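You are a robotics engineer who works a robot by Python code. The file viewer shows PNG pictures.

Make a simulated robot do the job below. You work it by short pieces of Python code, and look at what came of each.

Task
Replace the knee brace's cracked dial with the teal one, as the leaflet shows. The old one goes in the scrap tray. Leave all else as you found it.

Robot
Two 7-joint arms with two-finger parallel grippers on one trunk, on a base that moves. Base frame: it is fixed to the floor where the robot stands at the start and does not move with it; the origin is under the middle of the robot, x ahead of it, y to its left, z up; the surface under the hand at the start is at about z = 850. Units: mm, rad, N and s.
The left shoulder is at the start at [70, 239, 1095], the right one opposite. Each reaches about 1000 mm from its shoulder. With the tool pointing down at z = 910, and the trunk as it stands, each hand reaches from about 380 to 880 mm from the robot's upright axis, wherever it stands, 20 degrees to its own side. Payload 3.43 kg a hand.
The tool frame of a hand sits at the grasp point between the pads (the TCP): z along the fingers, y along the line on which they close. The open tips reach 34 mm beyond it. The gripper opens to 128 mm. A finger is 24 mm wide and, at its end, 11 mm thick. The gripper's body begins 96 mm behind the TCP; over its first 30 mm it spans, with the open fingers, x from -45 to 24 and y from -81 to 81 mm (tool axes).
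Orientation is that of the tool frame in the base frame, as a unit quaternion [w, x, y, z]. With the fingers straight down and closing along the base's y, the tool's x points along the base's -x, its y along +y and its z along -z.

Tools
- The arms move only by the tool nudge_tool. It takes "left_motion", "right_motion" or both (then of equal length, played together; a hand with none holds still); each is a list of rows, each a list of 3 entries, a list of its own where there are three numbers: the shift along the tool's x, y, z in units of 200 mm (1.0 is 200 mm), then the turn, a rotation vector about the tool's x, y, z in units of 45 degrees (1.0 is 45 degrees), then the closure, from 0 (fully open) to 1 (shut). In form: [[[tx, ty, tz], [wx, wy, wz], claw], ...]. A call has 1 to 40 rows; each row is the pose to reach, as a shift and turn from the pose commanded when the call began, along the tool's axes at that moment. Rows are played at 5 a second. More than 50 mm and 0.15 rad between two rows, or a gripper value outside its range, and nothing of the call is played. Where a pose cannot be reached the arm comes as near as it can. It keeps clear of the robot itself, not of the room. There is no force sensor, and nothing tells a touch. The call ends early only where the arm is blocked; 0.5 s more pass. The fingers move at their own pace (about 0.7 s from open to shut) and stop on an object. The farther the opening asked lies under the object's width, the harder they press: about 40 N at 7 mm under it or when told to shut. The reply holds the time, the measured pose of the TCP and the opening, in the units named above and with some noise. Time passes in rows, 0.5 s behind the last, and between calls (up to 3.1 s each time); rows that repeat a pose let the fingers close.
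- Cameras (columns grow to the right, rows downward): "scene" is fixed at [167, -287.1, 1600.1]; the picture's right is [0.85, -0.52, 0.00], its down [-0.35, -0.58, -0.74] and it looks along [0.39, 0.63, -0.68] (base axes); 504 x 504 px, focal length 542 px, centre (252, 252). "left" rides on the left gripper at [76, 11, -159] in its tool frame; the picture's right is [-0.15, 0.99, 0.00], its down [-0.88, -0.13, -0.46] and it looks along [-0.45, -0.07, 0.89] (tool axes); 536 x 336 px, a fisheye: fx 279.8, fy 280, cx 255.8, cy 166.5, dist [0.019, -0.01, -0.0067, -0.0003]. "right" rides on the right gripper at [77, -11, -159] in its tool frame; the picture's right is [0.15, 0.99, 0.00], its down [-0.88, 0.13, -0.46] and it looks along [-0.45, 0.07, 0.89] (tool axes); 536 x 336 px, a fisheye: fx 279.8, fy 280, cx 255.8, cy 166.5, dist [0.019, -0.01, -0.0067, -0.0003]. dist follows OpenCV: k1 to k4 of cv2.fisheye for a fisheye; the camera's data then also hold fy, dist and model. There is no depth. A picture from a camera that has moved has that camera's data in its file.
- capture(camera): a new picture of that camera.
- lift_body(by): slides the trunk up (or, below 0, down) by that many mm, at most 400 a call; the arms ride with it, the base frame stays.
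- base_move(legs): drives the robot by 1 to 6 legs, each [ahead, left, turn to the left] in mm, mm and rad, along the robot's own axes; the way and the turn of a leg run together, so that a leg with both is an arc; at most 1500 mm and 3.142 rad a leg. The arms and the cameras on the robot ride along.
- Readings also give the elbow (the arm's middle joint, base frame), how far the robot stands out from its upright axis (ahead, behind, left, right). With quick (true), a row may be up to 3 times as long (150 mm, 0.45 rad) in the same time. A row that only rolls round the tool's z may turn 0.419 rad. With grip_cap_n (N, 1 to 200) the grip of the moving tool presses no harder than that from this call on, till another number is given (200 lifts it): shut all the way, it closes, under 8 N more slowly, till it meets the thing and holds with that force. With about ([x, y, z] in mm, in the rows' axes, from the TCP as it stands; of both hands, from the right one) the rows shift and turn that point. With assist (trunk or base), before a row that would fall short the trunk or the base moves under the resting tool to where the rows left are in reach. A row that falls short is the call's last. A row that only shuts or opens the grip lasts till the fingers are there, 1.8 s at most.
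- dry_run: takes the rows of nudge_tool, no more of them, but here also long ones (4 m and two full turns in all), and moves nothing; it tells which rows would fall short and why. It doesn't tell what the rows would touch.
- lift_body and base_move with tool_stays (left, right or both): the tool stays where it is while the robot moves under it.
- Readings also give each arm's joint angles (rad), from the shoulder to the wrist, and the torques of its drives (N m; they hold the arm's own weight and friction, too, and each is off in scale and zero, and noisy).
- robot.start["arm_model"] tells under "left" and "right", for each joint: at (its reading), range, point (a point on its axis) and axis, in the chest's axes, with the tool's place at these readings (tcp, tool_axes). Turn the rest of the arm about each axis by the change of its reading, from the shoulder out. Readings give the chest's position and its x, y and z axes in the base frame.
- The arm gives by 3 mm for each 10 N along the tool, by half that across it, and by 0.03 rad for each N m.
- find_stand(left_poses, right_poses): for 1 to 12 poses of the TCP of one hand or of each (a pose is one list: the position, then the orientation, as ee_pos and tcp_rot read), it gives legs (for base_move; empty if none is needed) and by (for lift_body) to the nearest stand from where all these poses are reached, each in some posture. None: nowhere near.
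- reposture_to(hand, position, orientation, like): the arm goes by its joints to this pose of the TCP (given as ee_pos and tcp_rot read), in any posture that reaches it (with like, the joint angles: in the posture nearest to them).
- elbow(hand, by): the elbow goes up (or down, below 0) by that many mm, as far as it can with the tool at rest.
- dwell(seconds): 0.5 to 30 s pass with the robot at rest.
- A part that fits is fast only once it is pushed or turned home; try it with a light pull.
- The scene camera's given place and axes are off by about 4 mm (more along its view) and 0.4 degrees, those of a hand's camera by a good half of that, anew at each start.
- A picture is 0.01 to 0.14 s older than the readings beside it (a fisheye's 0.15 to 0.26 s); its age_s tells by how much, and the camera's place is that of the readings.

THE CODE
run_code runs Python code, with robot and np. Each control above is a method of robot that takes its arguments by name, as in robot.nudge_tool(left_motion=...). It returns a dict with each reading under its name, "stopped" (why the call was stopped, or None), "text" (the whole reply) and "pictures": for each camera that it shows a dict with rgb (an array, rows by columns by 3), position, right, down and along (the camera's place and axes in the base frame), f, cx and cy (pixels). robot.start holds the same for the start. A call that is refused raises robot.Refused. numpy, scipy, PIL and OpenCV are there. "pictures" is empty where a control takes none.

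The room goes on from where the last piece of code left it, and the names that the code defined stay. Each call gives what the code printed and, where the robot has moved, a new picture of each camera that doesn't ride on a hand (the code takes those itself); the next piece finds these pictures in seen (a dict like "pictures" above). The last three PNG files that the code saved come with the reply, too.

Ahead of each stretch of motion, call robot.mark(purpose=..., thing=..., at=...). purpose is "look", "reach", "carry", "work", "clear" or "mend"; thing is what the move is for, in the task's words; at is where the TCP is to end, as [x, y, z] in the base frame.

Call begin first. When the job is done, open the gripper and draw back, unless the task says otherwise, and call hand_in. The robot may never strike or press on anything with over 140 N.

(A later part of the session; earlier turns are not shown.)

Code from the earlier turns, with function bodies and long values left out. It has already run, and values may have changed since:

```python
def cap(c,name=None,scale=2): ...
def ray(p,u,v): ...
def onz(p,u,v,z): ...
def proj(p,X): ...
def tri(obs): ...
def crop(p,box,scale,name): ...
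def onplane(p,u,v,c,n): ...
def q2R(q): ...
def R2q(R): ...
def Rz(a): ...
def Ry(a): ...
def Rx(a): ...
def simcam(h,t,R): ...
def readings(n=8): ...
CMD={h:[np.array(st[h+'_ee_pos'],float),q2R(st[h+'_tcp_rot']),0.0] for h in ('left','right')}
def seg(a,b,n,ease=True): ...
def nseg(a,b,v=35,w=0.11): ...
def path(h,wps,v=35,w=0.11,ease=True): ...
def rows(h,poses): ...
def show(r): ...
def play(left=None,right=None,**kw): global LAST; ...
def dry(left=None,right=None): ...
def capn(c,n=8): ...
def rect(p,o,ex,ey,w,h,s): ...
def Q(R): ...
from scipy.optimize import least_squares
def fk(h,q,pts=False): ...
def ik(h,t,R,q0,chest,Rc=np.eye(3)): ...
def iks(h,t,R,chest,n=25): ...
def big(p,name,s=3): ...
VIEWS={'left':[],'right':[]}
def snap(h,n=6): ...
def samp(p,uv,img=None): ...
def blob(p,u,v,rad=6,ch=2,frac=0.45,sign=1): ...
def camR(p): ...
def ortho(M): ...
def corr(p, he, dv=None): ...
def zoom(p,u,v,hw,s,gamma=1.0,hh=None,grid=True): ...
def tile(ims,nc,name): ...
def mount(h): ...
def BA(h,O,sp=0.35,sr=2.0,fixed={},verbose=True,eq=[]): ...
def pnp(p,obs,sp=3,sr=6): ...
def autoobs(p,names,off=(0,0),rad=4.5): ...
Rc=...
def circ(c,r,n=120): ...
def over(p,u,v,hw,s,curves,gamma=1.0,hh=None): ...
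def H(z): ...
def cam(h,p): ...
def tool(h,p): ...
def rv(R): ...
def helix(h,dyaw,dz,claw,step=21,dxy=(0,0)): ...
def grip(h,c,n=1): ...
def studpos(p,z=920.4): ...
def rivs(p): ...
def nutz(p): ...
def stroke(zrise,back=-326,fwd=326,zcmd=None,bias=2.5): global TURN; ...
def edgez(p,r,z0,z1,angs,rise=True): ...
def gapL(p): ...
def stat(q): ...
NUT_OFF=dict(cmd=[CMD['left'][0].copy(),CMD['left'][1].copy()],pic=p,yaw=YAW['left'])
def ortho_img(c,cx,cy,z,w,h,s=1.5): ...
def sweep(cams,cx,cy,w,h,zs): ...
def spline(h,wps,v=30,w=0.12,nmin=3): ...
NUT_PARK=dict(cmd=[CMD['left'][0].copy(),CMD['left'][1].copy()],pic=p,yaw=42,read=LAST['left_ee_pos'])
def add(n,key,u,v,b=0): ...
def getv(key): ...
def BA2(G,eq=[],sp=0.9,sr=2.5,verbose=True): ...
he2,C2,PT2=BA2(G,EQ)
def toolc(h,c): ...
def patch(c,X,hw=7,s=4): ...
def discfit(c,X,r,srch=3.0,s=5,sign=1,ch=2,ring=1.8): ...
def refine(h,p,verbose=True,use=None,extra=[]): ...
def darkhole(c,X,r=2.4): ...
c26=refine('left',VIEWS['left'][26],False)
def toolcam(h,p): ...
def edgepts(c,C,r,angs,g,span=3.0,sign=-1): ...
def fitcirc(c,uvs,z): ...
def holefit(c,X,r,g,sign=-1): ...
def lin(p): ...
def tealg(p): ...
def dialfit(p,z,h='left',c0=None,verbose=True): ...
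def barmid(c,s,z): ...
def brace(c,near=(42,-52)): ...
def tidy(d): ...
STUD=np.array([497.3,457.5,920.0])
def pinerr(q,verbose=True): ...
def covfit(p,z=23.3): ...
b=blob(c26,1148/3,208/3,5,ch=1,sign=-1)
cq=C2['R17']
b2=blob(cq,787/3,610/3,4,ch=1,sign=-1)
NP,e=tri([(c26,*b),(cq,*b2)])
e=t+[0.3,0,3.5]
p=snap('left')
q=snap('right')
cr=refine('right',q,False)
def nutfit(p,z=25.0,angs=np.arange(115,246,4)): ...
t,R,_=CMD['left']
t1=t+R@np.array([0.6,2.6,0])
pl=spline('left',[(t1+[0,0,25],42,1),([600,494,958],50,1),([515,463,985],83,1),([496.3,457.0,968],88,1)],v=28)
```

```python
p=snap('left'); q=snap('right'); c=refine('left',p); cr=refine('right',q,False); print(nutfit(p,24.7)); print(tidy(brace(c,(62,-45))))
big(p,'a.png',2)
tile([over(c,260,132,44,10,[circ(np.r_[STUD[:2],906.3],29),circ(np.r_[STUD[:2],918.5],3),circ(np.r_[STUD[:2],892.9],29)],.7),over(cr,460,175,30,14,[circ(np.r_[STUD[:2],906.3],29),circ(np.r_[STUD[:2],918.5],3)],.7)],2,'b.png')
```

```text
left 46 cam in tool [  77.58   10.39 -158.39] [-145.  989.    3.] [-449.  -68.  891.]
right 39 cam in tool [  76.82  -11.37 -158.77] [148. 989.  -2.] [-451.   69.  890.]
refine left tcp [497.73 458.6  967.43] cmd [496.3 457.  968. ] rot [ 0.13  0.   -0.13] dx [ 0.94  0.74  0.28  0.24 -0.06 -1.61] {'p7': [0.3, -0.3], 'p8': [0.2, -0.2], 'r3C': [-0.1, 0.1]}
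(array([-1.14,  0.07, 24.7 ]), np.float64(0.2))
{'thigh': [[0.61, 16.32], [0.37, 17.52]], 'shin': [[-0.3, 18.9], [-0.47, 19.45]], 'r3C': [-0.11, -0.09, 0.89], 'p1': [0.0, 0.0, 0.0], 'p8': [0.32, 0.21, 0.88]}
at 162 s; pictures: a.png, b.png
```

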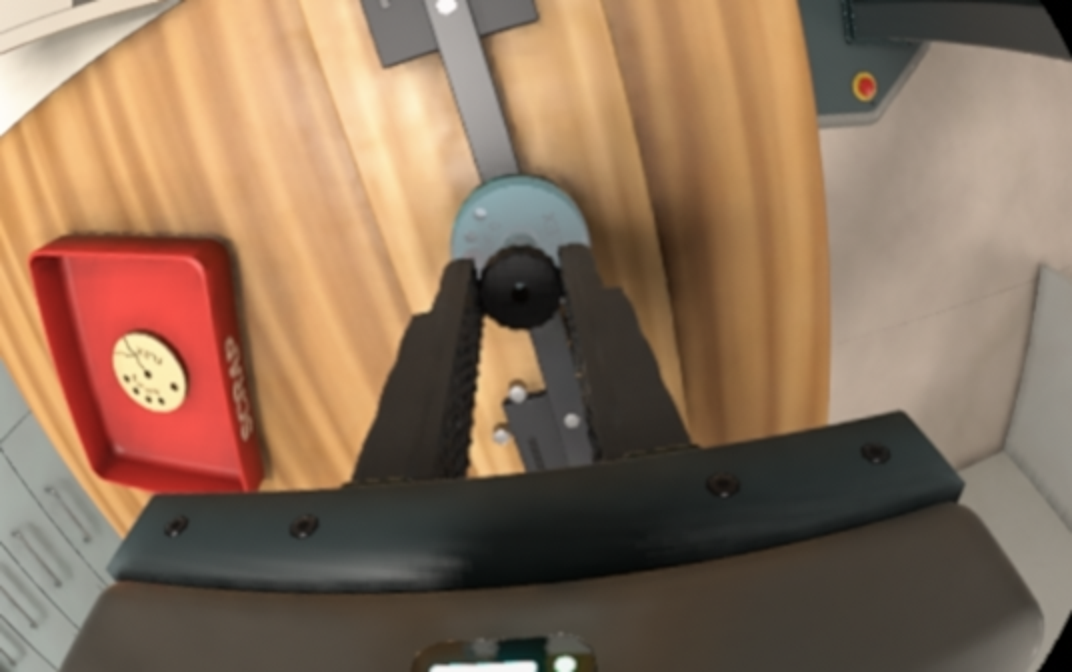

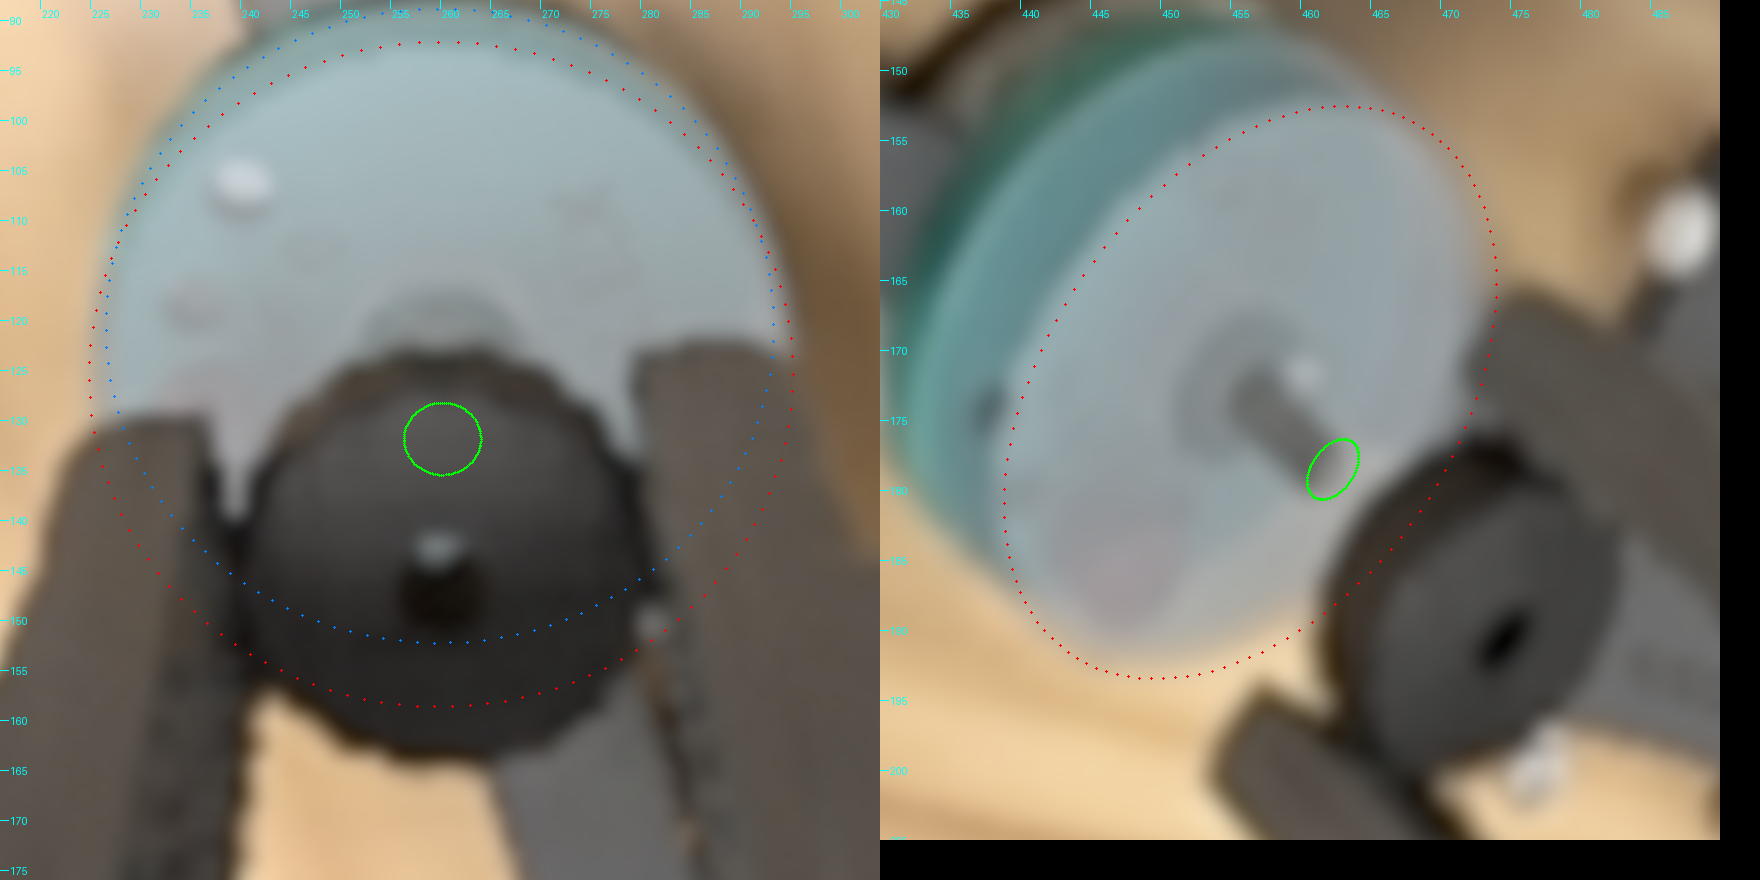

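```python
NUTT=np.array([-0.9,0.05,37.0])
def nutaxis(p):
    c=refine('left',p); g=p['f32'][...,2]
    C,r,sd=fitcirc(c,edgepts(c,np.r_[STUD[:2],906.3],28.5,np.arange(-150,-29,4),g,span=2,sign=-1),906.3)
    uv=edgepts(c,np.r_[STUD[:2],906.3],28.5,np.arange(-150,-29,4),g,span=2,sign=-1); P=np.array([onz(c,u,v,906.3) for u,v in uv])[:,:2]
    s=least_squares(lambda x:np.hypot(*(P-x).T)-28.4,STUD[:2],loss='soft_l1',f_scale=.2)
    ax=c['T']+c['TR']@NUTT; print('nut axis',ax,'cover',s.x,np.std(s.fun).round(2),'free fit',C,round(r,2),'d',ax[:2]-s.x,tidy(brace(c,(62,-45)))); return c
nutaxis(NUT_OFF['pic']); nutaxis(VIEWS['left'][12]); nutaxis(p)
t,R,_=CMD['left']
r=play(left=path('left',[(t+[-0.4,-1.4,-8.5],R,1,3)]))
p=snap('left'); c=nutaxis(p); q=snap('right')
tile([over(c,260,132,44,10,[circ(np.r_[STUD[:2],906.3],28.4)],.7),zoom(q,460,175,30,14,.7)],2,'b.png')
```

```text
refine left tcp [500.37 454.94 953.17] cmd [497.2 457.2 953. ] rot [ 0.09  0.08 -0.2 ] dx [ 1.88 -2.22 -1.06 -0.63 -0.2  -2.54] {'p7': [-0.8, -0.6], 'p8': [0.2, 0.1]}
nut axis [500.33 455.9  916.17] cover [498.56 456.21] 0.69 free fit [498.43 457.04 906.3 ] 29.16 d [ 1.77 -0.31] {'thigh': [[1.91, 15.26], [2.41, 14.38]], 'shin': [[3.48, 19.32], [3.65, 19.54]], 'r2C': [0.0, 0.0, 0.0], 'r3C': [0.95, -1.01, 0.69], 'p1': [0.0, 0.0, 0.0], 'p8': [0.13, -0.16, 0.87]}
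refine left tcp [496.99 455.68 950.87] cmd [497.2 457.2 951.4] rot [-0.13  0.11 -0.13] dx [ 0.17  0.26  0.18  0.09 -0.04 -0.06] {'p7': [0.1, -0.0], 'p8': [-0.1, 0.1]}
nut axis [496.93 456.49 913.87] cover [497.01 457.34] 0.22 free fit [497.   456.84 906.3 ] 27.97 d [-0.07 -0.85] {'thigh': [[0.46, 15.56], [1.53, 14.08]], 'shin': [[-1.18, 19.65], [-1.08, 19.57]], 'r2C': [-0.96, -1.17, 0.81], 'r3C': [-0.12, 0.58, 0.82], 'p1': [2.41, -2.66, 0.57], 'p8': [-0.13, -0.12, 0.86]}
refine left tcp [497.73 458.6  967.43] cmd [496.3 457.  968. ] rot [ 0.13  0.   -0.13] dx [ 0.94  0.74  0.28  0.24 -0.06 -1.61] {'p7': [0.3, -0.3], 'p8': [0.2, -0.2], 'r3C': [-0.1, 0.1]}
nut axis [497.71 459.59 930.43] cover [496.84 457.19] 0.66 free fit [496.67 459.76 906.3 ] 30.82 d [0.87 2.39] {'thigh': [[0.61, 16.32], [0.37, 17.52]], 'shin': [[-0.3, 18.9], [-0.47, 19.45]], 'r3C': [-0.11, -0.09, 0.89], 'p1': [0.0, 0.0, 0.0], 'p8': [0.32, 0.21, 0.88]}
t 163.0 stopped None
left [496.  457.5 957.9] err [ 0.1  1.9 -1.6] rot err deg [ 0.16 -0.   -0.11] w 29.2 q [1.904, 0.737, -1.707, 2.079, 1.826, -1.532, 2.85] tq [21.77, -4.17, 8.91, -1.67, 0.27, 0.14, 0.36]
right [ 520.4  201.4 1000.5] err [0.4 1.4 0.5] rot err deg [-0.09 -0.24 -0.07] w 63.2 q [1.805, 0.454, -1.477, 1.883, -1.316, 1.689, -1.866] tq [25.34, -1.48, 9.47, -1.59, 0.01, -0.08, -0.03]
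left 47 cam in tool [  78.4    10.92 -159.92] [-147.  989.   -2.] [-449.  -65.  891.]
refine left tcp [496.47 456.75 959.34] cmd [495.9 455.6 959.5] rot [ 0.17  0.1  -0.2 ] dx [ 0.48  1.64  0.68  0.46 -0.02 -0.7 ] {'p7': [0.4, -0.1], 'p8': [0.2, -0.0], 'r3C': [-0.1, 0.1]}
nut axis [496.4  457.76 922.35] cover [496.67 456.78] 0.66 free fit [496.69 456.34 906.3 ] 28.0 d [-0.27  0.98] {'thigh': [[0.03, 17.01], [0.05, 18.52]], 'shin': [[-0.97, 18.91], [-1.25, 19.64]], 'r3C': [-0.1, -0.06, 0.87], 'p1': [-1.85, -1.06, 0.44], 'p8': [0.18, -0.03, 0.88]}
right 40 cam in tool [  76.82  -11.37 -158.77] [148. 989.  -2.] [-451.   69.  890.]
at 163 s; pictures: scene, b.png
```

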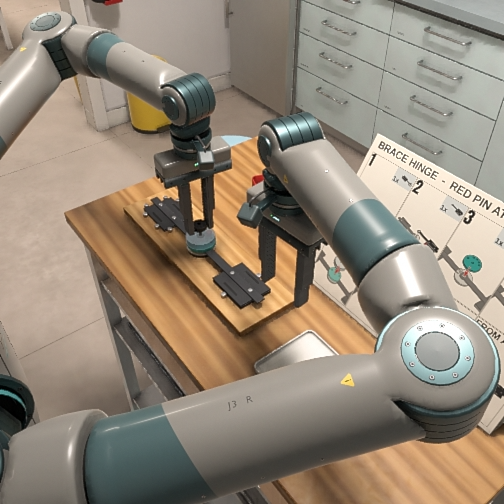

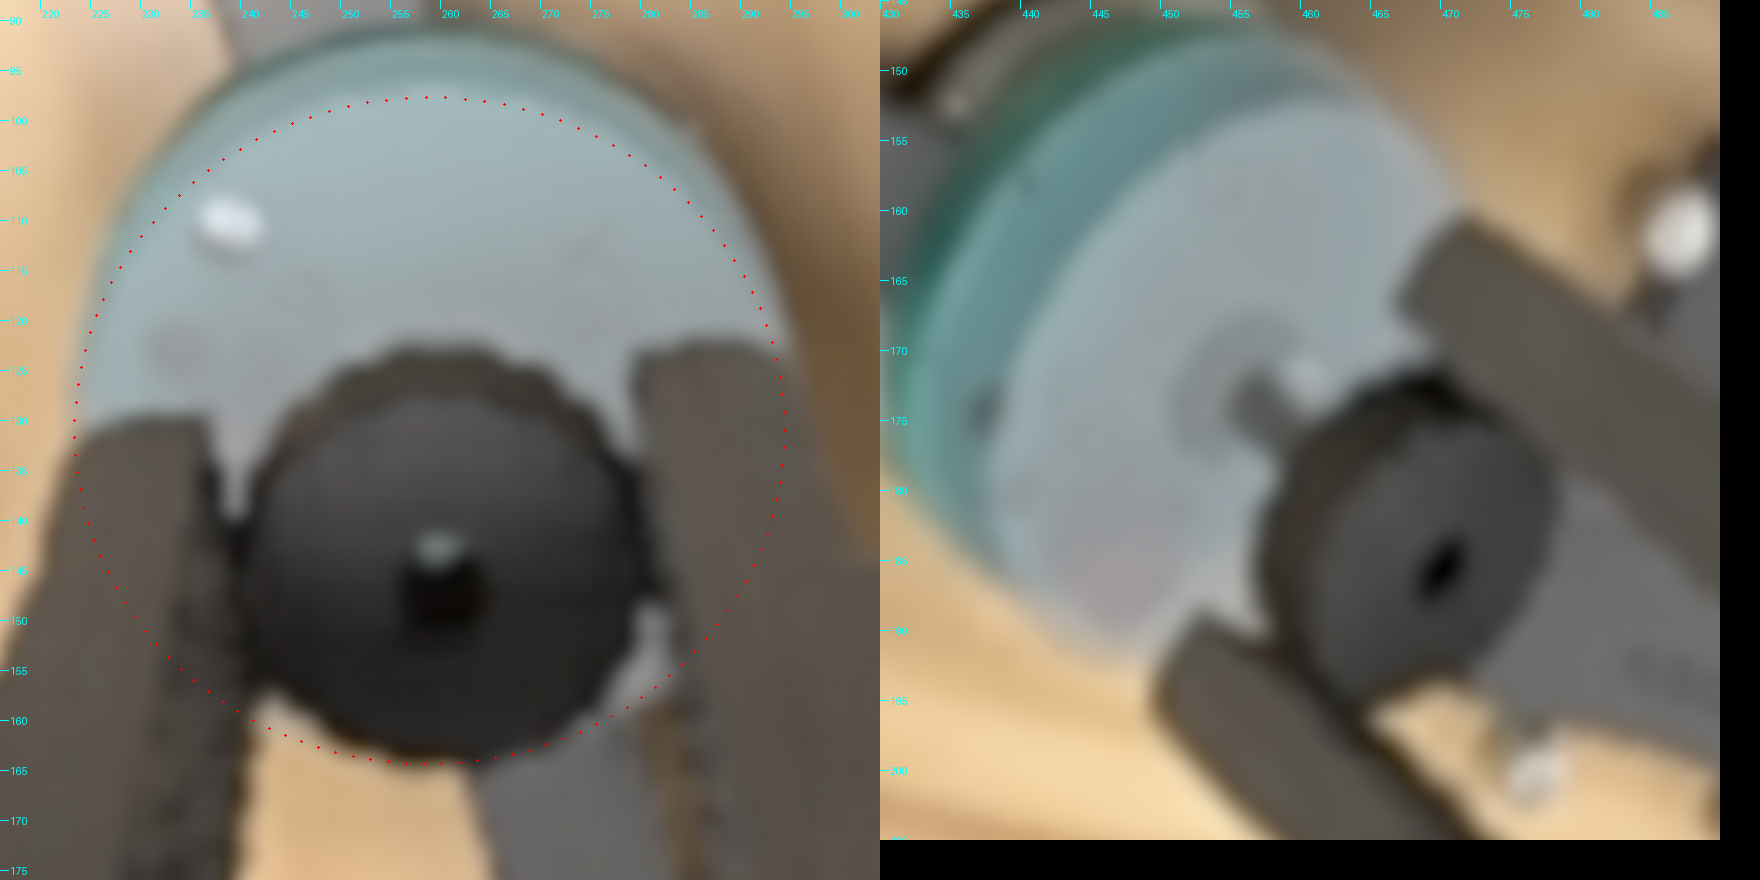

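```python
t,R,_=CMD['left']
r=play(left=path('left',[(t+[0.3,-0.2,-7.5],R,1,4)]))
p=snap('left'); c=nutaxis(p); q=snap('right')
tile([zoom(p,260,132,44,10,.7),zoom(q,460,175,30,14,.7)],2,'b.png')
```

```text
t 164.1 stopped None
left [496.  456.1 957.3] err [-0.2  0.7  5.3] rot err deg [ 0.32 -0.17  0.06] w 29.2 q [1.899, 0.733, -1.709, 2.077, 1.817, -1.532, 2.854] tq [17.03, -4.52, 5.73, -0.07, 0.88, 1.35, 0.29]
right [ 519.   202.1 1000.1] err [-1.   2.1  0.1] rot err deg [-0.09 -0.24 -0.07] w 63.2 q [1.805, 0.454, -1.477, 1.881, -1.316, 1.689, -1.866] tq [26.08, -2.17, 9.17, -2.93, 0.02, -0.07, 0.0]
left 48 cam in tool [  76.95   11.63 -158.27] [-147.  989.   -0.] [-449.  -67.  891.]
refine left tcp [496.48 455.43 956.19] cmd [496.2 455.4 952. ] rot [ 0.28 -0.15 -0.06] dx [ 0.91  0.3  -0.21  0.   -0.16 -0.78] {'p7': [0.5, 0.1], 'p8': [0.4, 0.1], 'r3C': [-0.1, -0.0]}
nut axis [496.56 456.51 919.19] cover [497.07 456.54] 0.6 free fit [497.1  456.07 906.3 ] 27.98 d [-0.51 -0.03] {'thigh': [[0.21, 16.93], [0.33, 18.28]], 'shin': [[-0.55, 18.8], [-0.89, 19.78]], 'r2C': [-0.43, -0.61, 0.77], 'r3C': [-0.12, 0.05, 0.91], 'p1': [-3.16, -1.8, 0.32], 'p8': [0.34, -0.27, 0.87]}
right 41 cam in tool [  76.46  -11.64 -159.97] [149. 989.   0.] [-449.   68.  891.]
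at 164 s; pictures: scene, b.png
```

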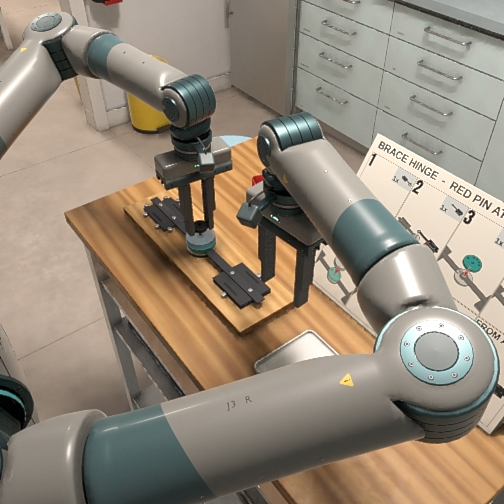

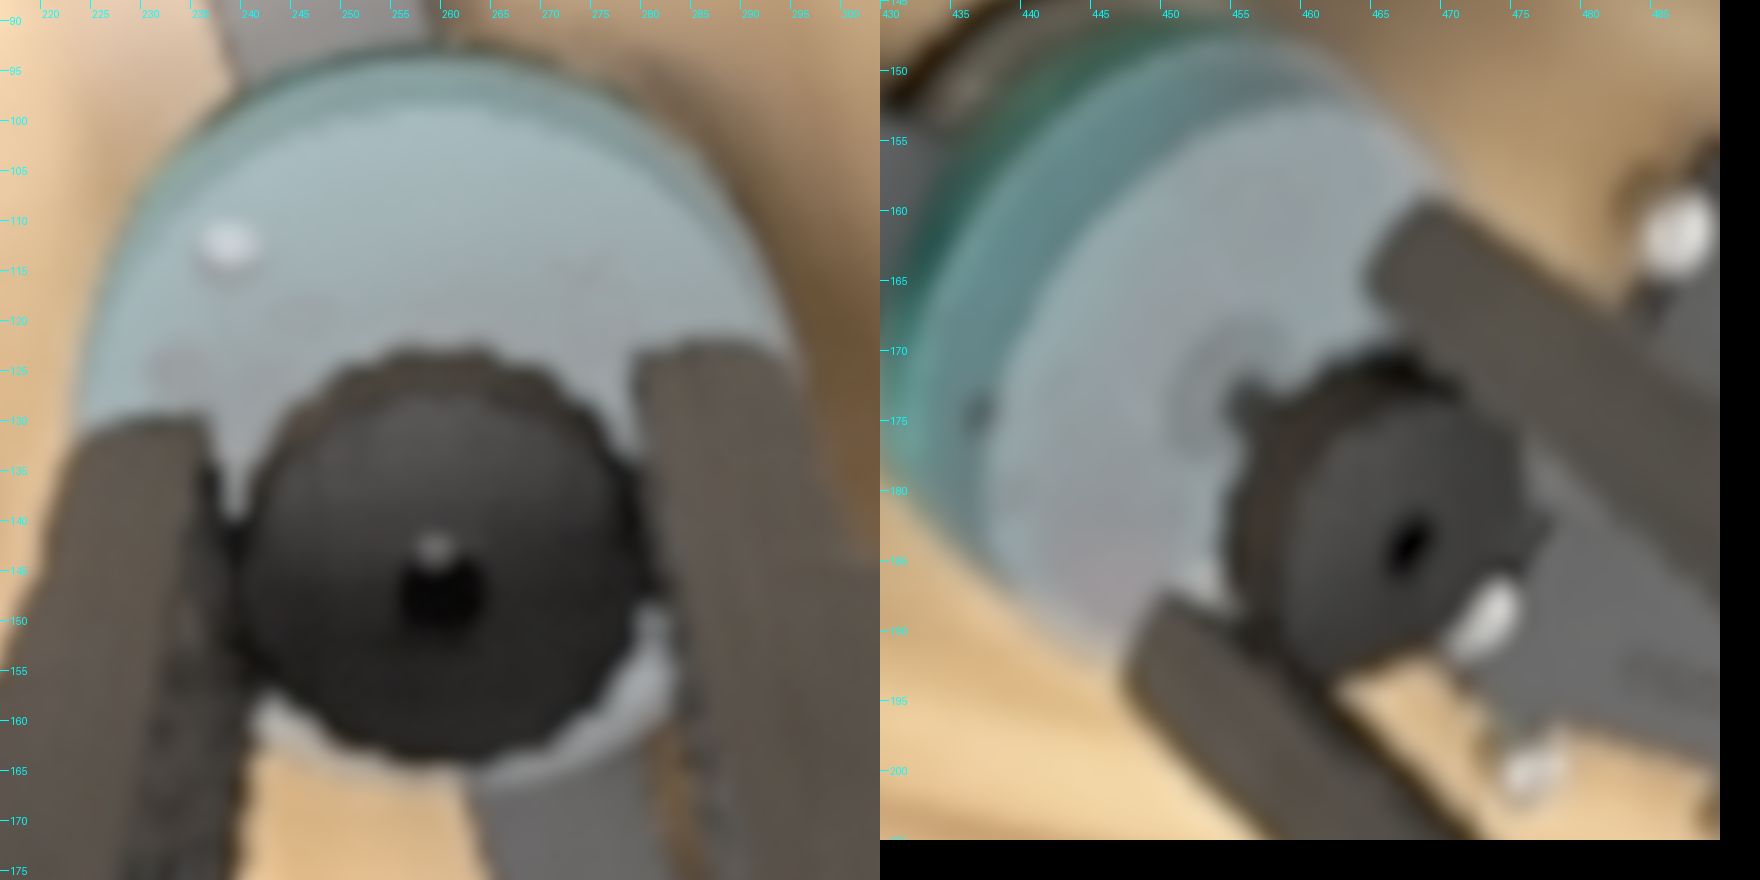

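```python
cr=refine('right',q,False); b=blob(cr,467.7,184.0,3.5,ch=1,sign=-1); print(b)
bl=blob(c,260.0,147.4,5,ch=1,sign=-1); print(bl)
ctop=c['T']+c['TR']@np.array([-0.9,.05,24.0]); print('left says',ctop)
d=ray(cr,*b)
for z in (931.5,932.2,933): print(onz(cr,*b,z))
print(tri([(cr,*b),(c,*proj(c,ctop))]))
q38=refine('right',VIEWS['right'][38],False); b=blob(q38,462.0,178.4,2.5,ch=2); print('stud top R38',b,[onz(q38,*b,z) for z in (918,918.5,919.5)])
c41=refine('left',VIEWS['left'][41],False); print(tri([(q38,*b),(c41,260.56,140.86)]))
for k in (40,41):
    qq=refine('right',VIEWS['right'][k],False); g=qq['f32'][...,2]
    print(k,fitcirc(qq,edgepts(qq,np.r_[STUD[:2],906.3],28.5,np.r_[np.arange(-175,-50,4)],g,span=2,sign=-1),906.3))
g=q38['f32'][...,2]; print(38,fitcirc(q38,edgepts(q38,np.r_[STUD[:2],906.3],28.5,np.r_[np.arange(-175,-50,4)],g,span=2,sign=-1),906.3))
# earlier: nut threaded on the stud, seen by the left camera
for k in (6,7,8,9,12,13): 
    pp=VIEWS['left'][k]; print(k,nutfit(pp,24.7),gapL(pp))
print('now',nutfit(p,24.7),gapL(p))
tile([over(c,260,132,44,10,[circ(np.r_[STUD[:2],906.3],28.7),circ(np.r_[STUD[:2],892.9],29)],.7),over(cr,460,175,30,14,[circ(np.r_[STUD[:2],906.3],28.7),circ(np.r_[STUD[:2],906.3],3),circ(np.r_[STUD[:2],932.2],3),circ(np.r_[STUD[:2],932.2],14.4)],.7)],2,'b.png')
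```

```text
(np.float64(467.7793730927358), np.float64(184.2215990599825))
(np.float64(260.22406645983006), np.float64(148.08094984609863))
left says [496.53 456.44 932.19]
[497.4  457.92 931.5 ]
[497.24 457.06 932.2 ]
[497.05 456.09 933.  ]
(array([496.74, 455.98, 933.15]), [array([ 0.1, -0.2]), array([-0.4, -0. ])])
stud top R38 (np.float64(462.3336227661226), np.float64(179.02233100233104)) [array([498.02, 459.11, 918.  ]), array([497.9 , 458.53, 918.5 ]), array([497.68, 457.37, 919.5 ])]
(array([497.63, 457.37, 919.47]), [array([ 0., -0.]), array([0. , 0.1])])
40 (array([497.28, 456.22, 906.3 ]), np.float64(28.80942109889718), np.float64(0.11572334320106736))
41 (array([497.21, 455.98, 906.3 ]), np.float64(28.585651533271566), np.float64(0.0667389563765602))
38 (array([497.16, 455.43, 906.3 ]), np.float64(28.095324601188846), np.float64(0.2650542387306768))
6 (array([-0.47,  0.13, 24.7 ]), np.float64(0.17)) (np.float64(163.9), np.float64(171.9), np.float64(8.0))
7 (array([-0.56,  0.07, 24.7 ]), np.float64(0.19)) (np.float64(164.0), np.float64(171.7), np.float64(7.7))
8 (array([-0.46,  0.06, 24.7 ]), np.float64(0.19)) (np.float64(163.9), np.float64(169.9), np.float64(6.0))
9 (array([ 0.62,  0.1 , 24.7 ]), np.float64(0.17)) (np.float64(162.6), np.float64(168.8), np.float64(6.2))
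12 (array([-1.16,  0.04, 24.7 ]), np.float64(0.15)) (np.float64(164.7), np.float64(170.0), np.float64(5.3))
13 (array([-1.04,  0.05, 24.7 ]), np.float64(0.17)) (np.float64(164.5), np.float64(167.9), np.float64(3.4))
now (array([-1.06, -0.04, 24.7 ]), np.float64(0.17)) (np.float64(164.5), np.float64(167.4), np.float64(2.9))
at 164 s; pictures: b.png
```

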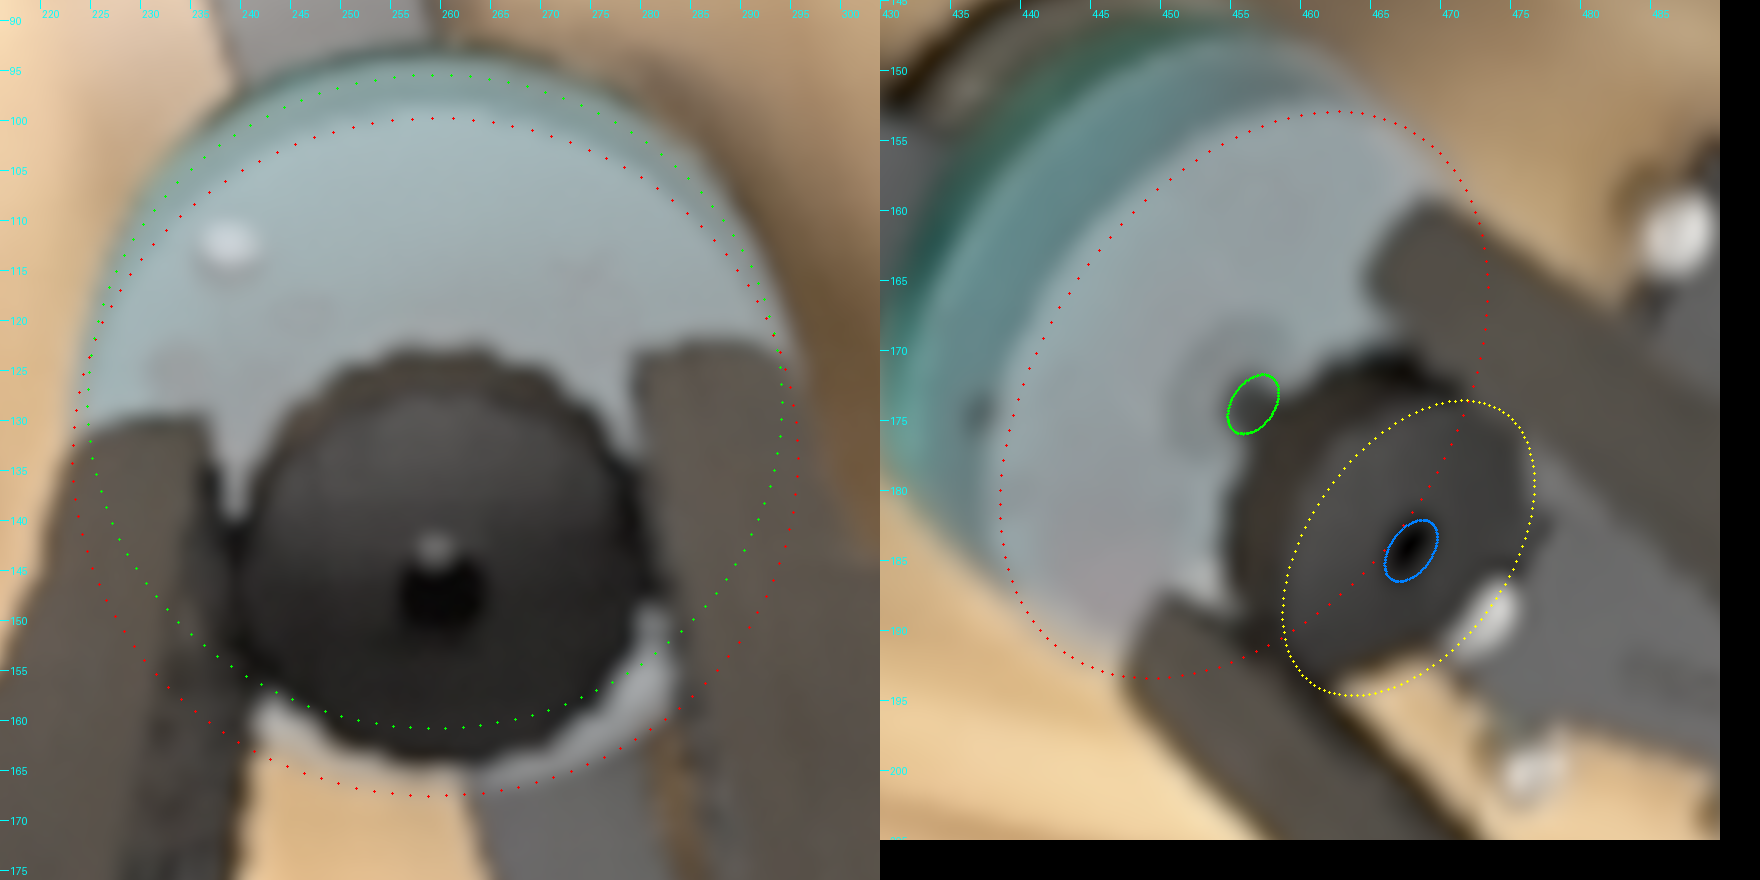

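```python
t,R,_=CMD['left']
robot.mark(purpose='work',thing='nut',at=[497.2,456.8,948])
r=play(left=path('left',[(t+[0.3,0.3,3.5],R,1,2),(t+[0.7,0.9,3.0],R,1,2),(t+[0.7,1.0,1.5],R,1,2)],ease=False))
p=snap('left'); c=nutaxis(p); q=snap('right'); print(gapL(p),nutfit(p,23.6))
cr=refine('right',q,False); ctop=c['T']+c['TR']@np.array([-0.6,.05,23.6]); b=blob(cr,*proj(cr,ctop),3.5,ch=1,sign=-1); print(tri([(cr,*b),(c,*proj(c,ctop))]))
tile([zoom(p,260,132,44,10,.7),zoom(q,460,175,30,14,.7)],2,'b.png')
```

```text
t 165.4 stopped None
left [496.8 456.3 953.1] err [-0.1 -0.1 -0.4] rot err deg [-0.08  0.08  0.06] w 29.2 q [1.894, 0.737, -1.709, 2.073, 1.819, -1.527, 2.848] tq [21.82, -3.7, 9.5, -1.82, 0.32, 0.56, 0.41]
right [ 519.4  202.  1000.2] err [-0.6  2.   0.2] rot err deg [-0.09 -0.24 -0.07] w 63.2 q [1.805, 0.454, -1.477, 1.883, -1.316, 1.689, -1.866] tq [24.88, -0.92, 9.71, -1.82, 0.08, 0.01, -0.02]
left 49 cam in tool [  75.24   10.98 -160.38] [-147.  989.   -2.] [-451.  -65.  890.]
refine left tcp [497.47 456.14 952.8 ] cmd [496.9 456.4 953.5] rot [-0.04  0.21 -0.03] dx [ 0.74 -1.2  -1.64 -0.6  -0.05 -1.02] {'p7': [0.4, -0.4], 'p8': [0.3, 0.0], 'r3C': [-0.1, -0.0]}
nut axis [497.32 457.01 915.8 ] cover [497.22 456.84] 0.47 free fit [497.24 456.81 906.3 ] 28.37 d [0.1  0.17] {'thigh': [[0.2, 17.0], [0.16, 17.7]], 'shin': [[-0.52, 18.86], [-0.69, 19.35]], 'r3C': [-0.1, 0.04, 0.88], 'p1': [0.0, 0.0, 0.0], 'p8': [0.25, -0.11, 0.87]}
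right 42 cam in tool [  76.44  -11.54 -159.97] [149. 989.   0.] [-449.   68.  891.]
(np.float64(164.6), np.float64(168.0), np.float64(3.4)) (array([-0.53,  0.03, 23.6 ]), np.float64(0.17))
(array([497.61, 456.27, 930.12]), [array([ 0.2, -0.2]), array([-0.4, -0. ])])
at 165 s; pictures: scene, b.png
```

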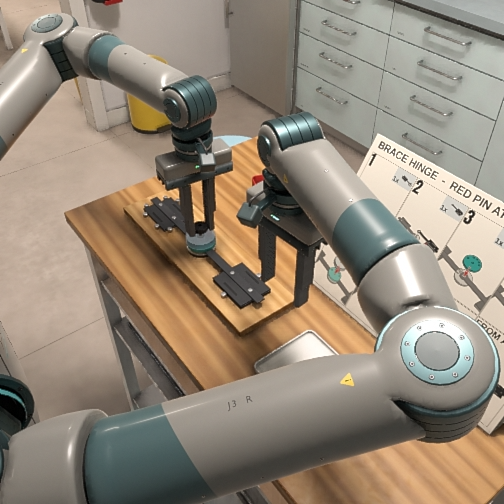

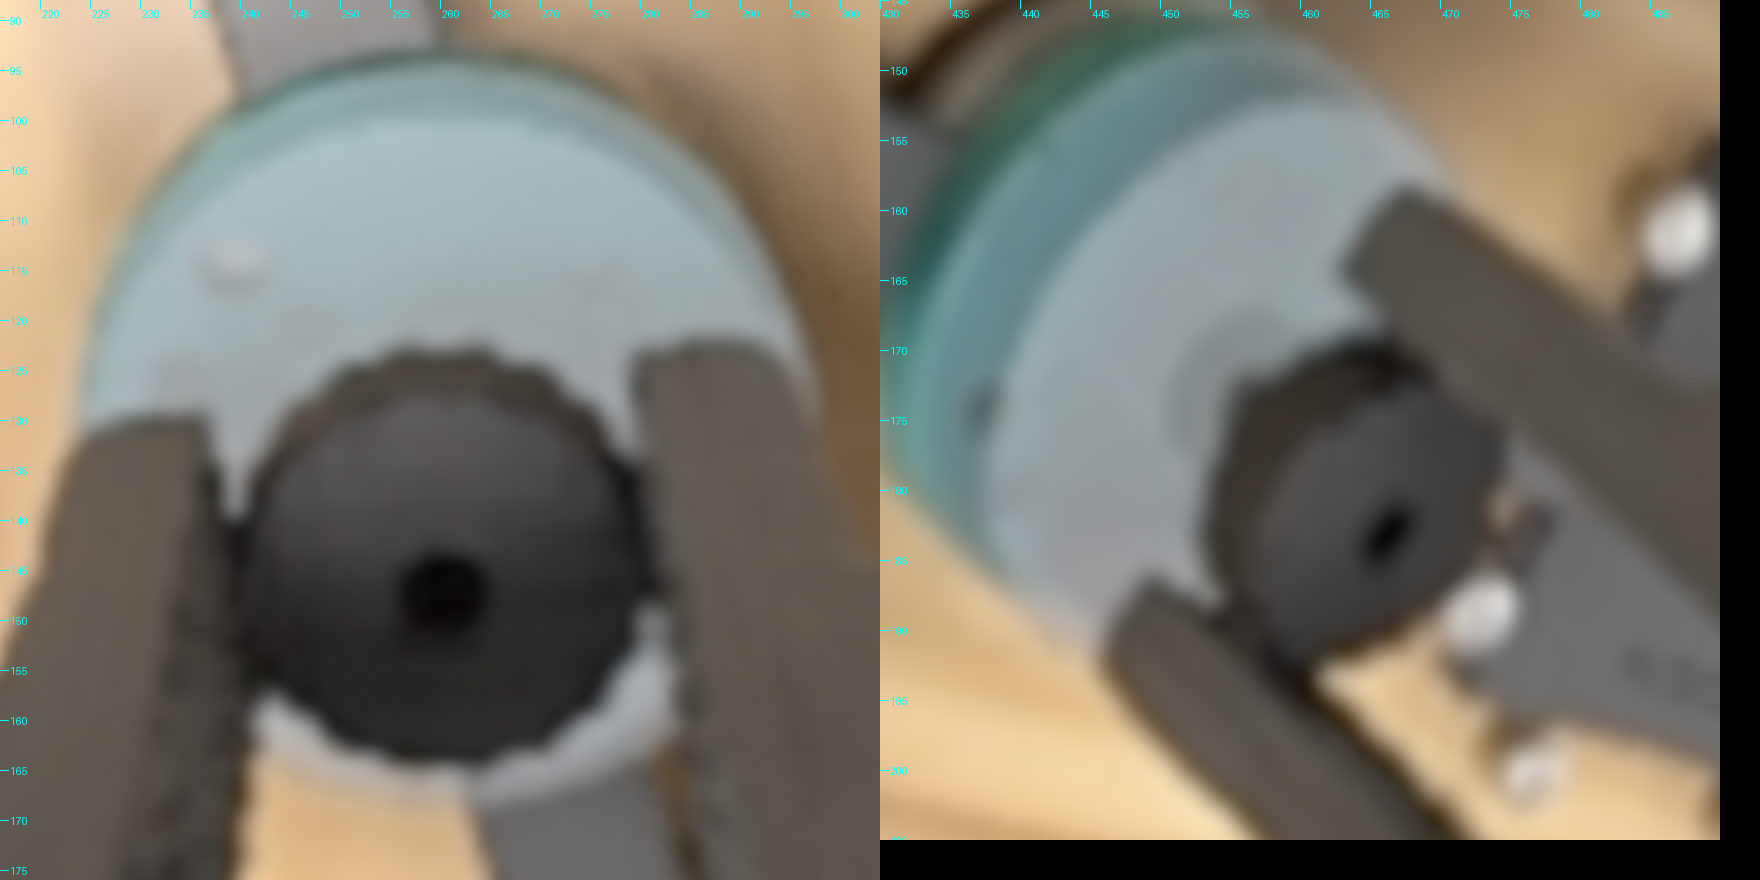

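```python
t,R,_=CMD['left']
ps=path('left',[([496.9,456.7,946.5],R,1,3)]); sv=CMD['left']; CMD['left']=ps[-1]; hp=helix('left',-328,-1.0,1.0,step=22,dxy=(0,0.3)); CMD['left']=sv
r=play(left=ps+hp,quick=True); TURN=-328
```

```text
t 169.8 stopped None
left [497.3 457.  946.7] err [0.4 0.  1.2] rot err deg [0.16 0.04 0.16] w 29.1 q [1.618, 0.731, -1.367, 2.079, 1.714, -1.759, -2.827] tq [19.19, -1.69, 6.83, -1.14, -0.1, 0.39, 0.29]
right [ 519.1  201.8 1000.2] err [-0.9  1.8  0.2] rot err deg [-0.09 -0.24 -0.07] w 63.2 q [1.803, 0.454, -1.478, 1.881, -1.318, 1.689, -1.866] tq [26.01, -0.74, 9.83, -1.52, 0.14, -0.1, -0.02]
at 170 s; pictures: scene
```

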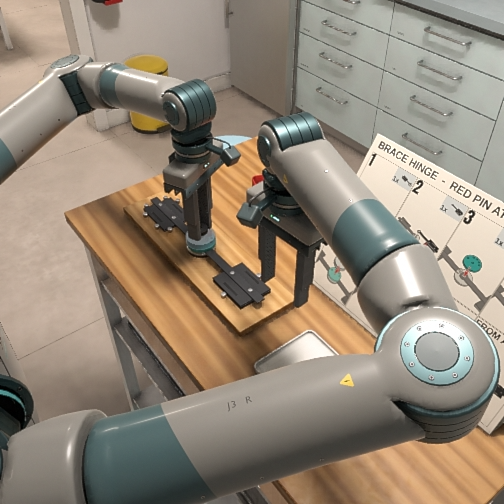

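```python
def nuth(q):
    global Rc
    Rc=refine('right',q,False)
    g=q['f32'][...,2]
    def ez(r,z0,z1,angs,sg):
        zs=np.arange(z0,z1,.1); W=[]
        for a in np.radians(angs): W.append(samp(q,proj(Rc,np.stack([497.4+r*np.cos(a)+0*zs,457.4+r*np.sin(a)+0*zs,zs],1)),g))
        d=np.gradient(np.mean(W,0))*sg; i=d.argmax(); m=(d>.6*d[i])&(np.abs(zs-zs[i])<3); return float((zs[m]*d[m]).sum()/d[m].sum())
    a=ez(14.6,908,928,np.arange(-110,-70,2),-1); b=ez(29,901,min(a,911),np.arange(-150,-95,2),1)
    return round(a,2),round(b,2),round(a-b,2)
print('unscrewing:',[(k,nuth(VIEWS['right'][k])) for k in (0,1,4,5,7,8,10,11)])
p=snap('left'); q=snap('right'); print(nuth(VIEWS['right'][42]),nuth(q),gapL(p),nutfit(p,23.6))
tile([zoom(p,260,132,44,10,.7),zoom(q,458,172,30,14,.7)],2,'b.png')
```

```text
unscrewing: [(0, (911.21, 905.88, 5.33)), (1, (911.21, 905.59, 5.62)), (4, (911.47, 905.49, 5.98)), (5, (912.0, 905.83, 6.17)), (7, (913.74, 906.98, 6.76)), (8, (916.52, 907.49, 9.02)), (10, (915.11, 906.09, 9.02)), (11, (917.66, 905.4, 12.26))]
left 50 cam in tool [  75.06   12.06 -160.01] [-146.  989.    0.] [-449.  -67.  891.]
right 43 cam in tool [  76.48  -11.74 -159.96] [149. 989.  -0.] [-449.   68.  891.]
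(918.08, 904.49, 13.59) (914.05, 904.45, 9.61) (np.float64(164.9), np.float64(171.3), np.float64(6.4)) (array([-0.78,  0.03, 23.6 ]), np.float64(0.18))
at 170 s; pictures: b.png
```

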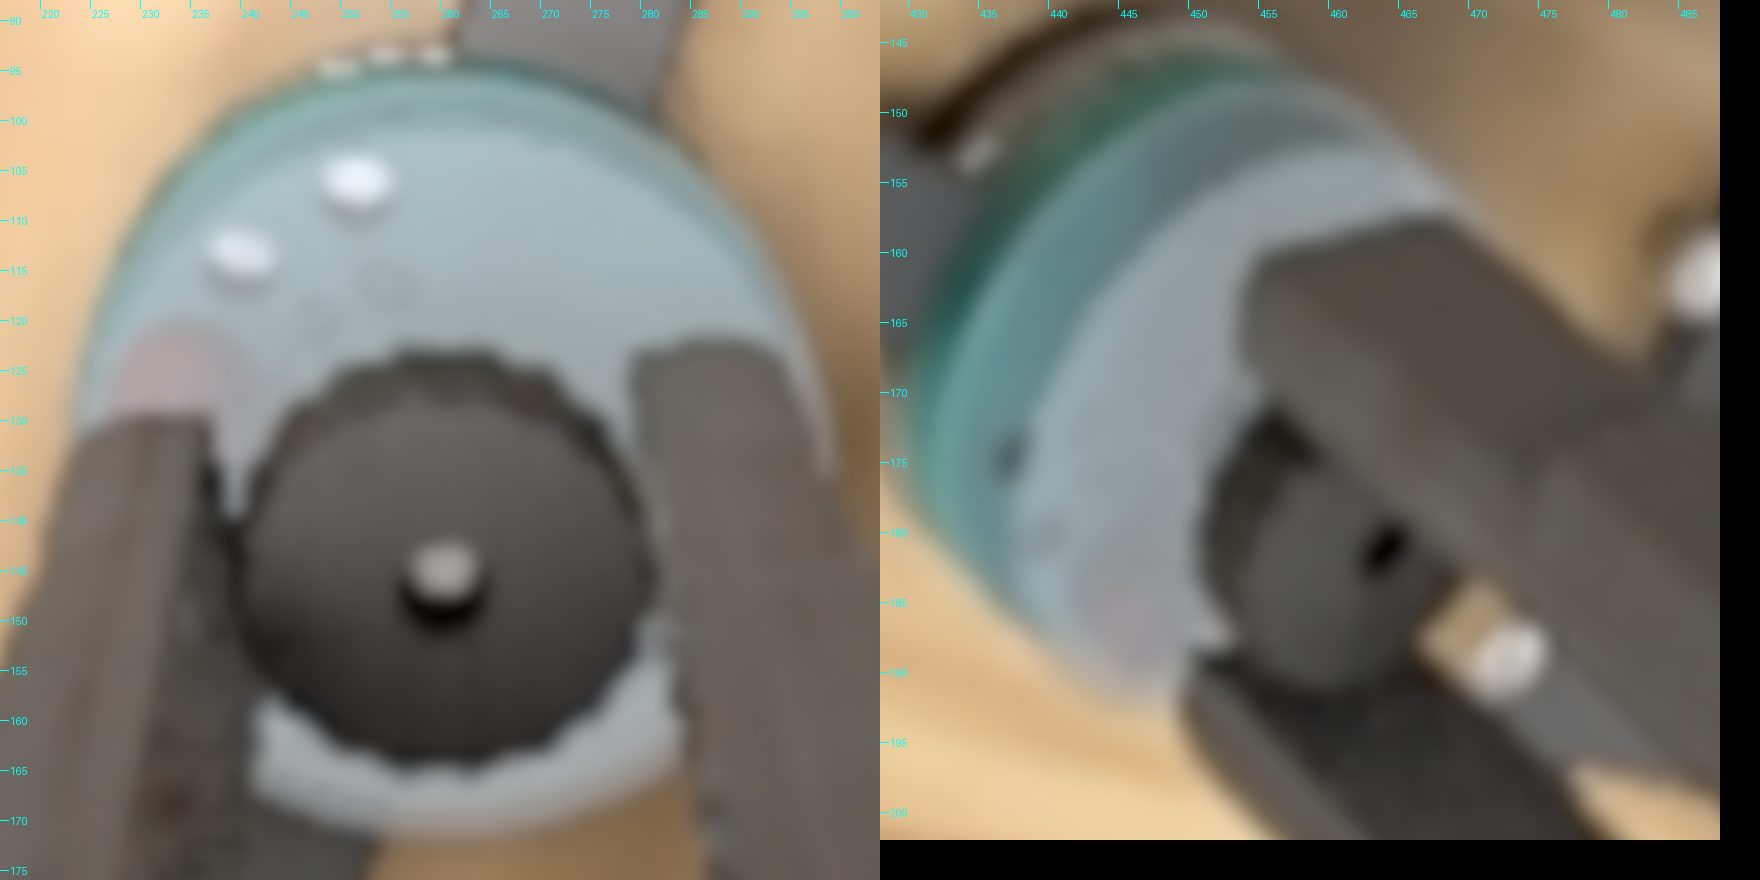

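```python
r=stroke(0,back=328,fwd=-328,zcmd=947.0,bias=-1.8)
p=snap('left'); q=snap('right'); print(TURN,nuth(q),gapL(p),nutfit(p,23.6))
tile([zoom(p,260,132,44,10,.7),zoom(q,458,172,30,14,.7)],2,'b.png')
```

```text
36 rows
t 178.0 stopped None
left [498.6 457.1 944. ] err [ 1.7  0.1 -1.2] rot err deg [ 0.07  0.36 -0.  ] w 27.7 q [1.625, 0.733, -1.381, 2.077, 1.717, -1.751, -2.833] tq [22.94, -2.25, 9.66, -1.45, -0.07, 0.6, 0.32]
right [ 519.3  202.  1000.1] err [-0.7  2.   0.1] rot err deg [-0.09 -0.24 -0.07] w 63.2 q [1.805, 0.454, -1.477, 1.883, -1.316, 1.689, -1.866] tq [25.78, -1.48, 9.22, -2.61, -0.01, 0.04, -0.1]
left 51 cam in tool [  76.58   11.76 -160.87] [-149.  989.    2.] [-450.  -70.  891.]
right 44 cam in tool [  76.34  -11.56 -159.96] [149. 989.  -0.] [-449.   68.  891.]
-656 (913.03, 905.63, 7.41) (np.float64(166.0), np.float64(172.8), np.float64(6.8)) (array([-1.7, -0. , 23.6]), np.float64(0.18))
at 178 s; pictures: scene, b.png
```

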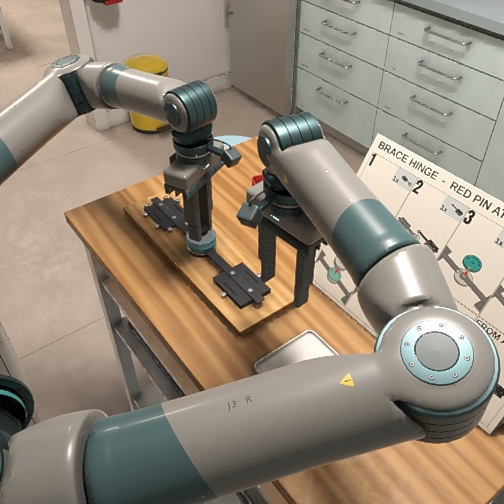

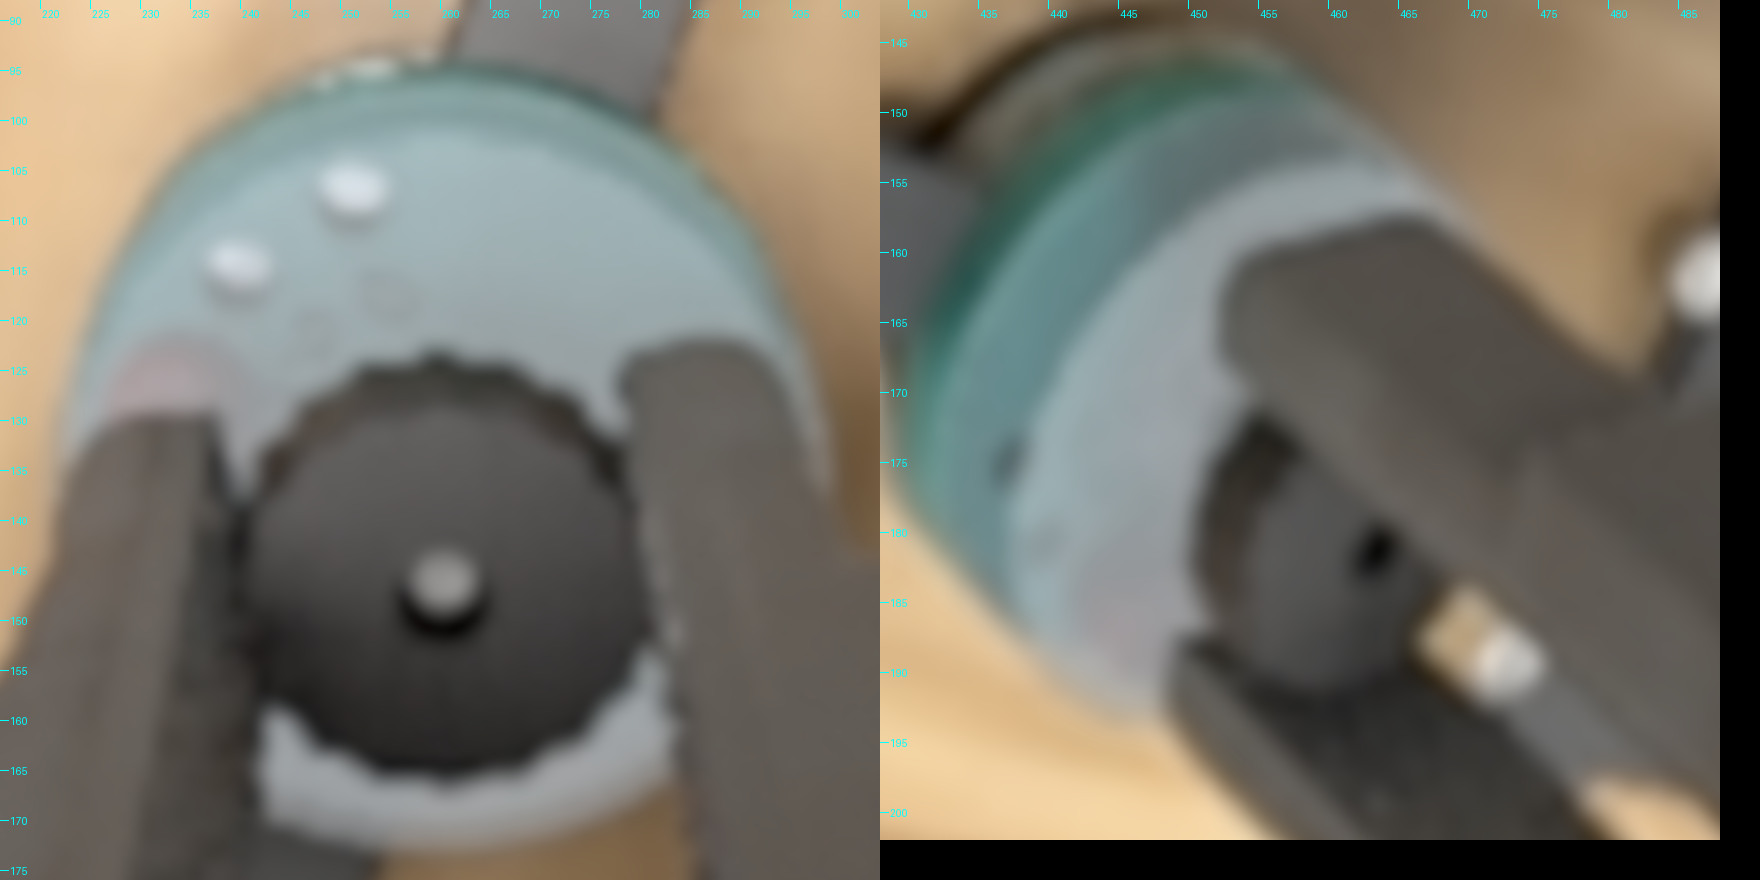

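```python
r=stroke(0,back=328,fwd=-328,zcmd=946.2,bias=-1.8)
p=snap('left'); q=snap('right'); print(TURN,nuth(q),gapL(p),nutfit(p,23.6))
tile([zoom(p,260,132,44,10,.7),zoom(q,458,172,30,14,.7)],2,'b.png')
```

```text
36 rows
t 186.2 stopped None
left [497.8 457.6 943.8] err [ 0.9  0.6 -0.6] rot err deg [-0.08  0.31 -0.  ] w 29.7 q [1.609, 0.737, -1.372, 2.084, 1.707, -1.751, -2.831] tq [22.3, -1.76, 8.49, -1.4, 0.23, 0.06, 0.22]
right [519.4 201.8 999.9] err [-0.6  1.8 -0.1] rot err deg [-0.09 -0.24 -0.07] w 63.2 q [1.799, 0.454, -1.48, 1.887, -1.321, 1.686, -1.864] tq [27.8, -0.66, 9.47, -1.75, 0.12, -0.11, -0.27]
left 52 cam in tool [  75.13   12.75 -160.84] [-147.  989.    2.] [-449.  -68.  891.]
right 45 cam in tool [  76.44  -11.55 -160.07] [149. 989.  -0.] [-449.   68.  891.]
-984 (912.68, 905.14, 7.54) (np.float64(165.8), np.float64(173.2), np.float64(7.4)) (array([-1.5 ,  0.06, 23.6 ]), np.float64(0.19))
at 186 s; pictures: scene, b.png
```

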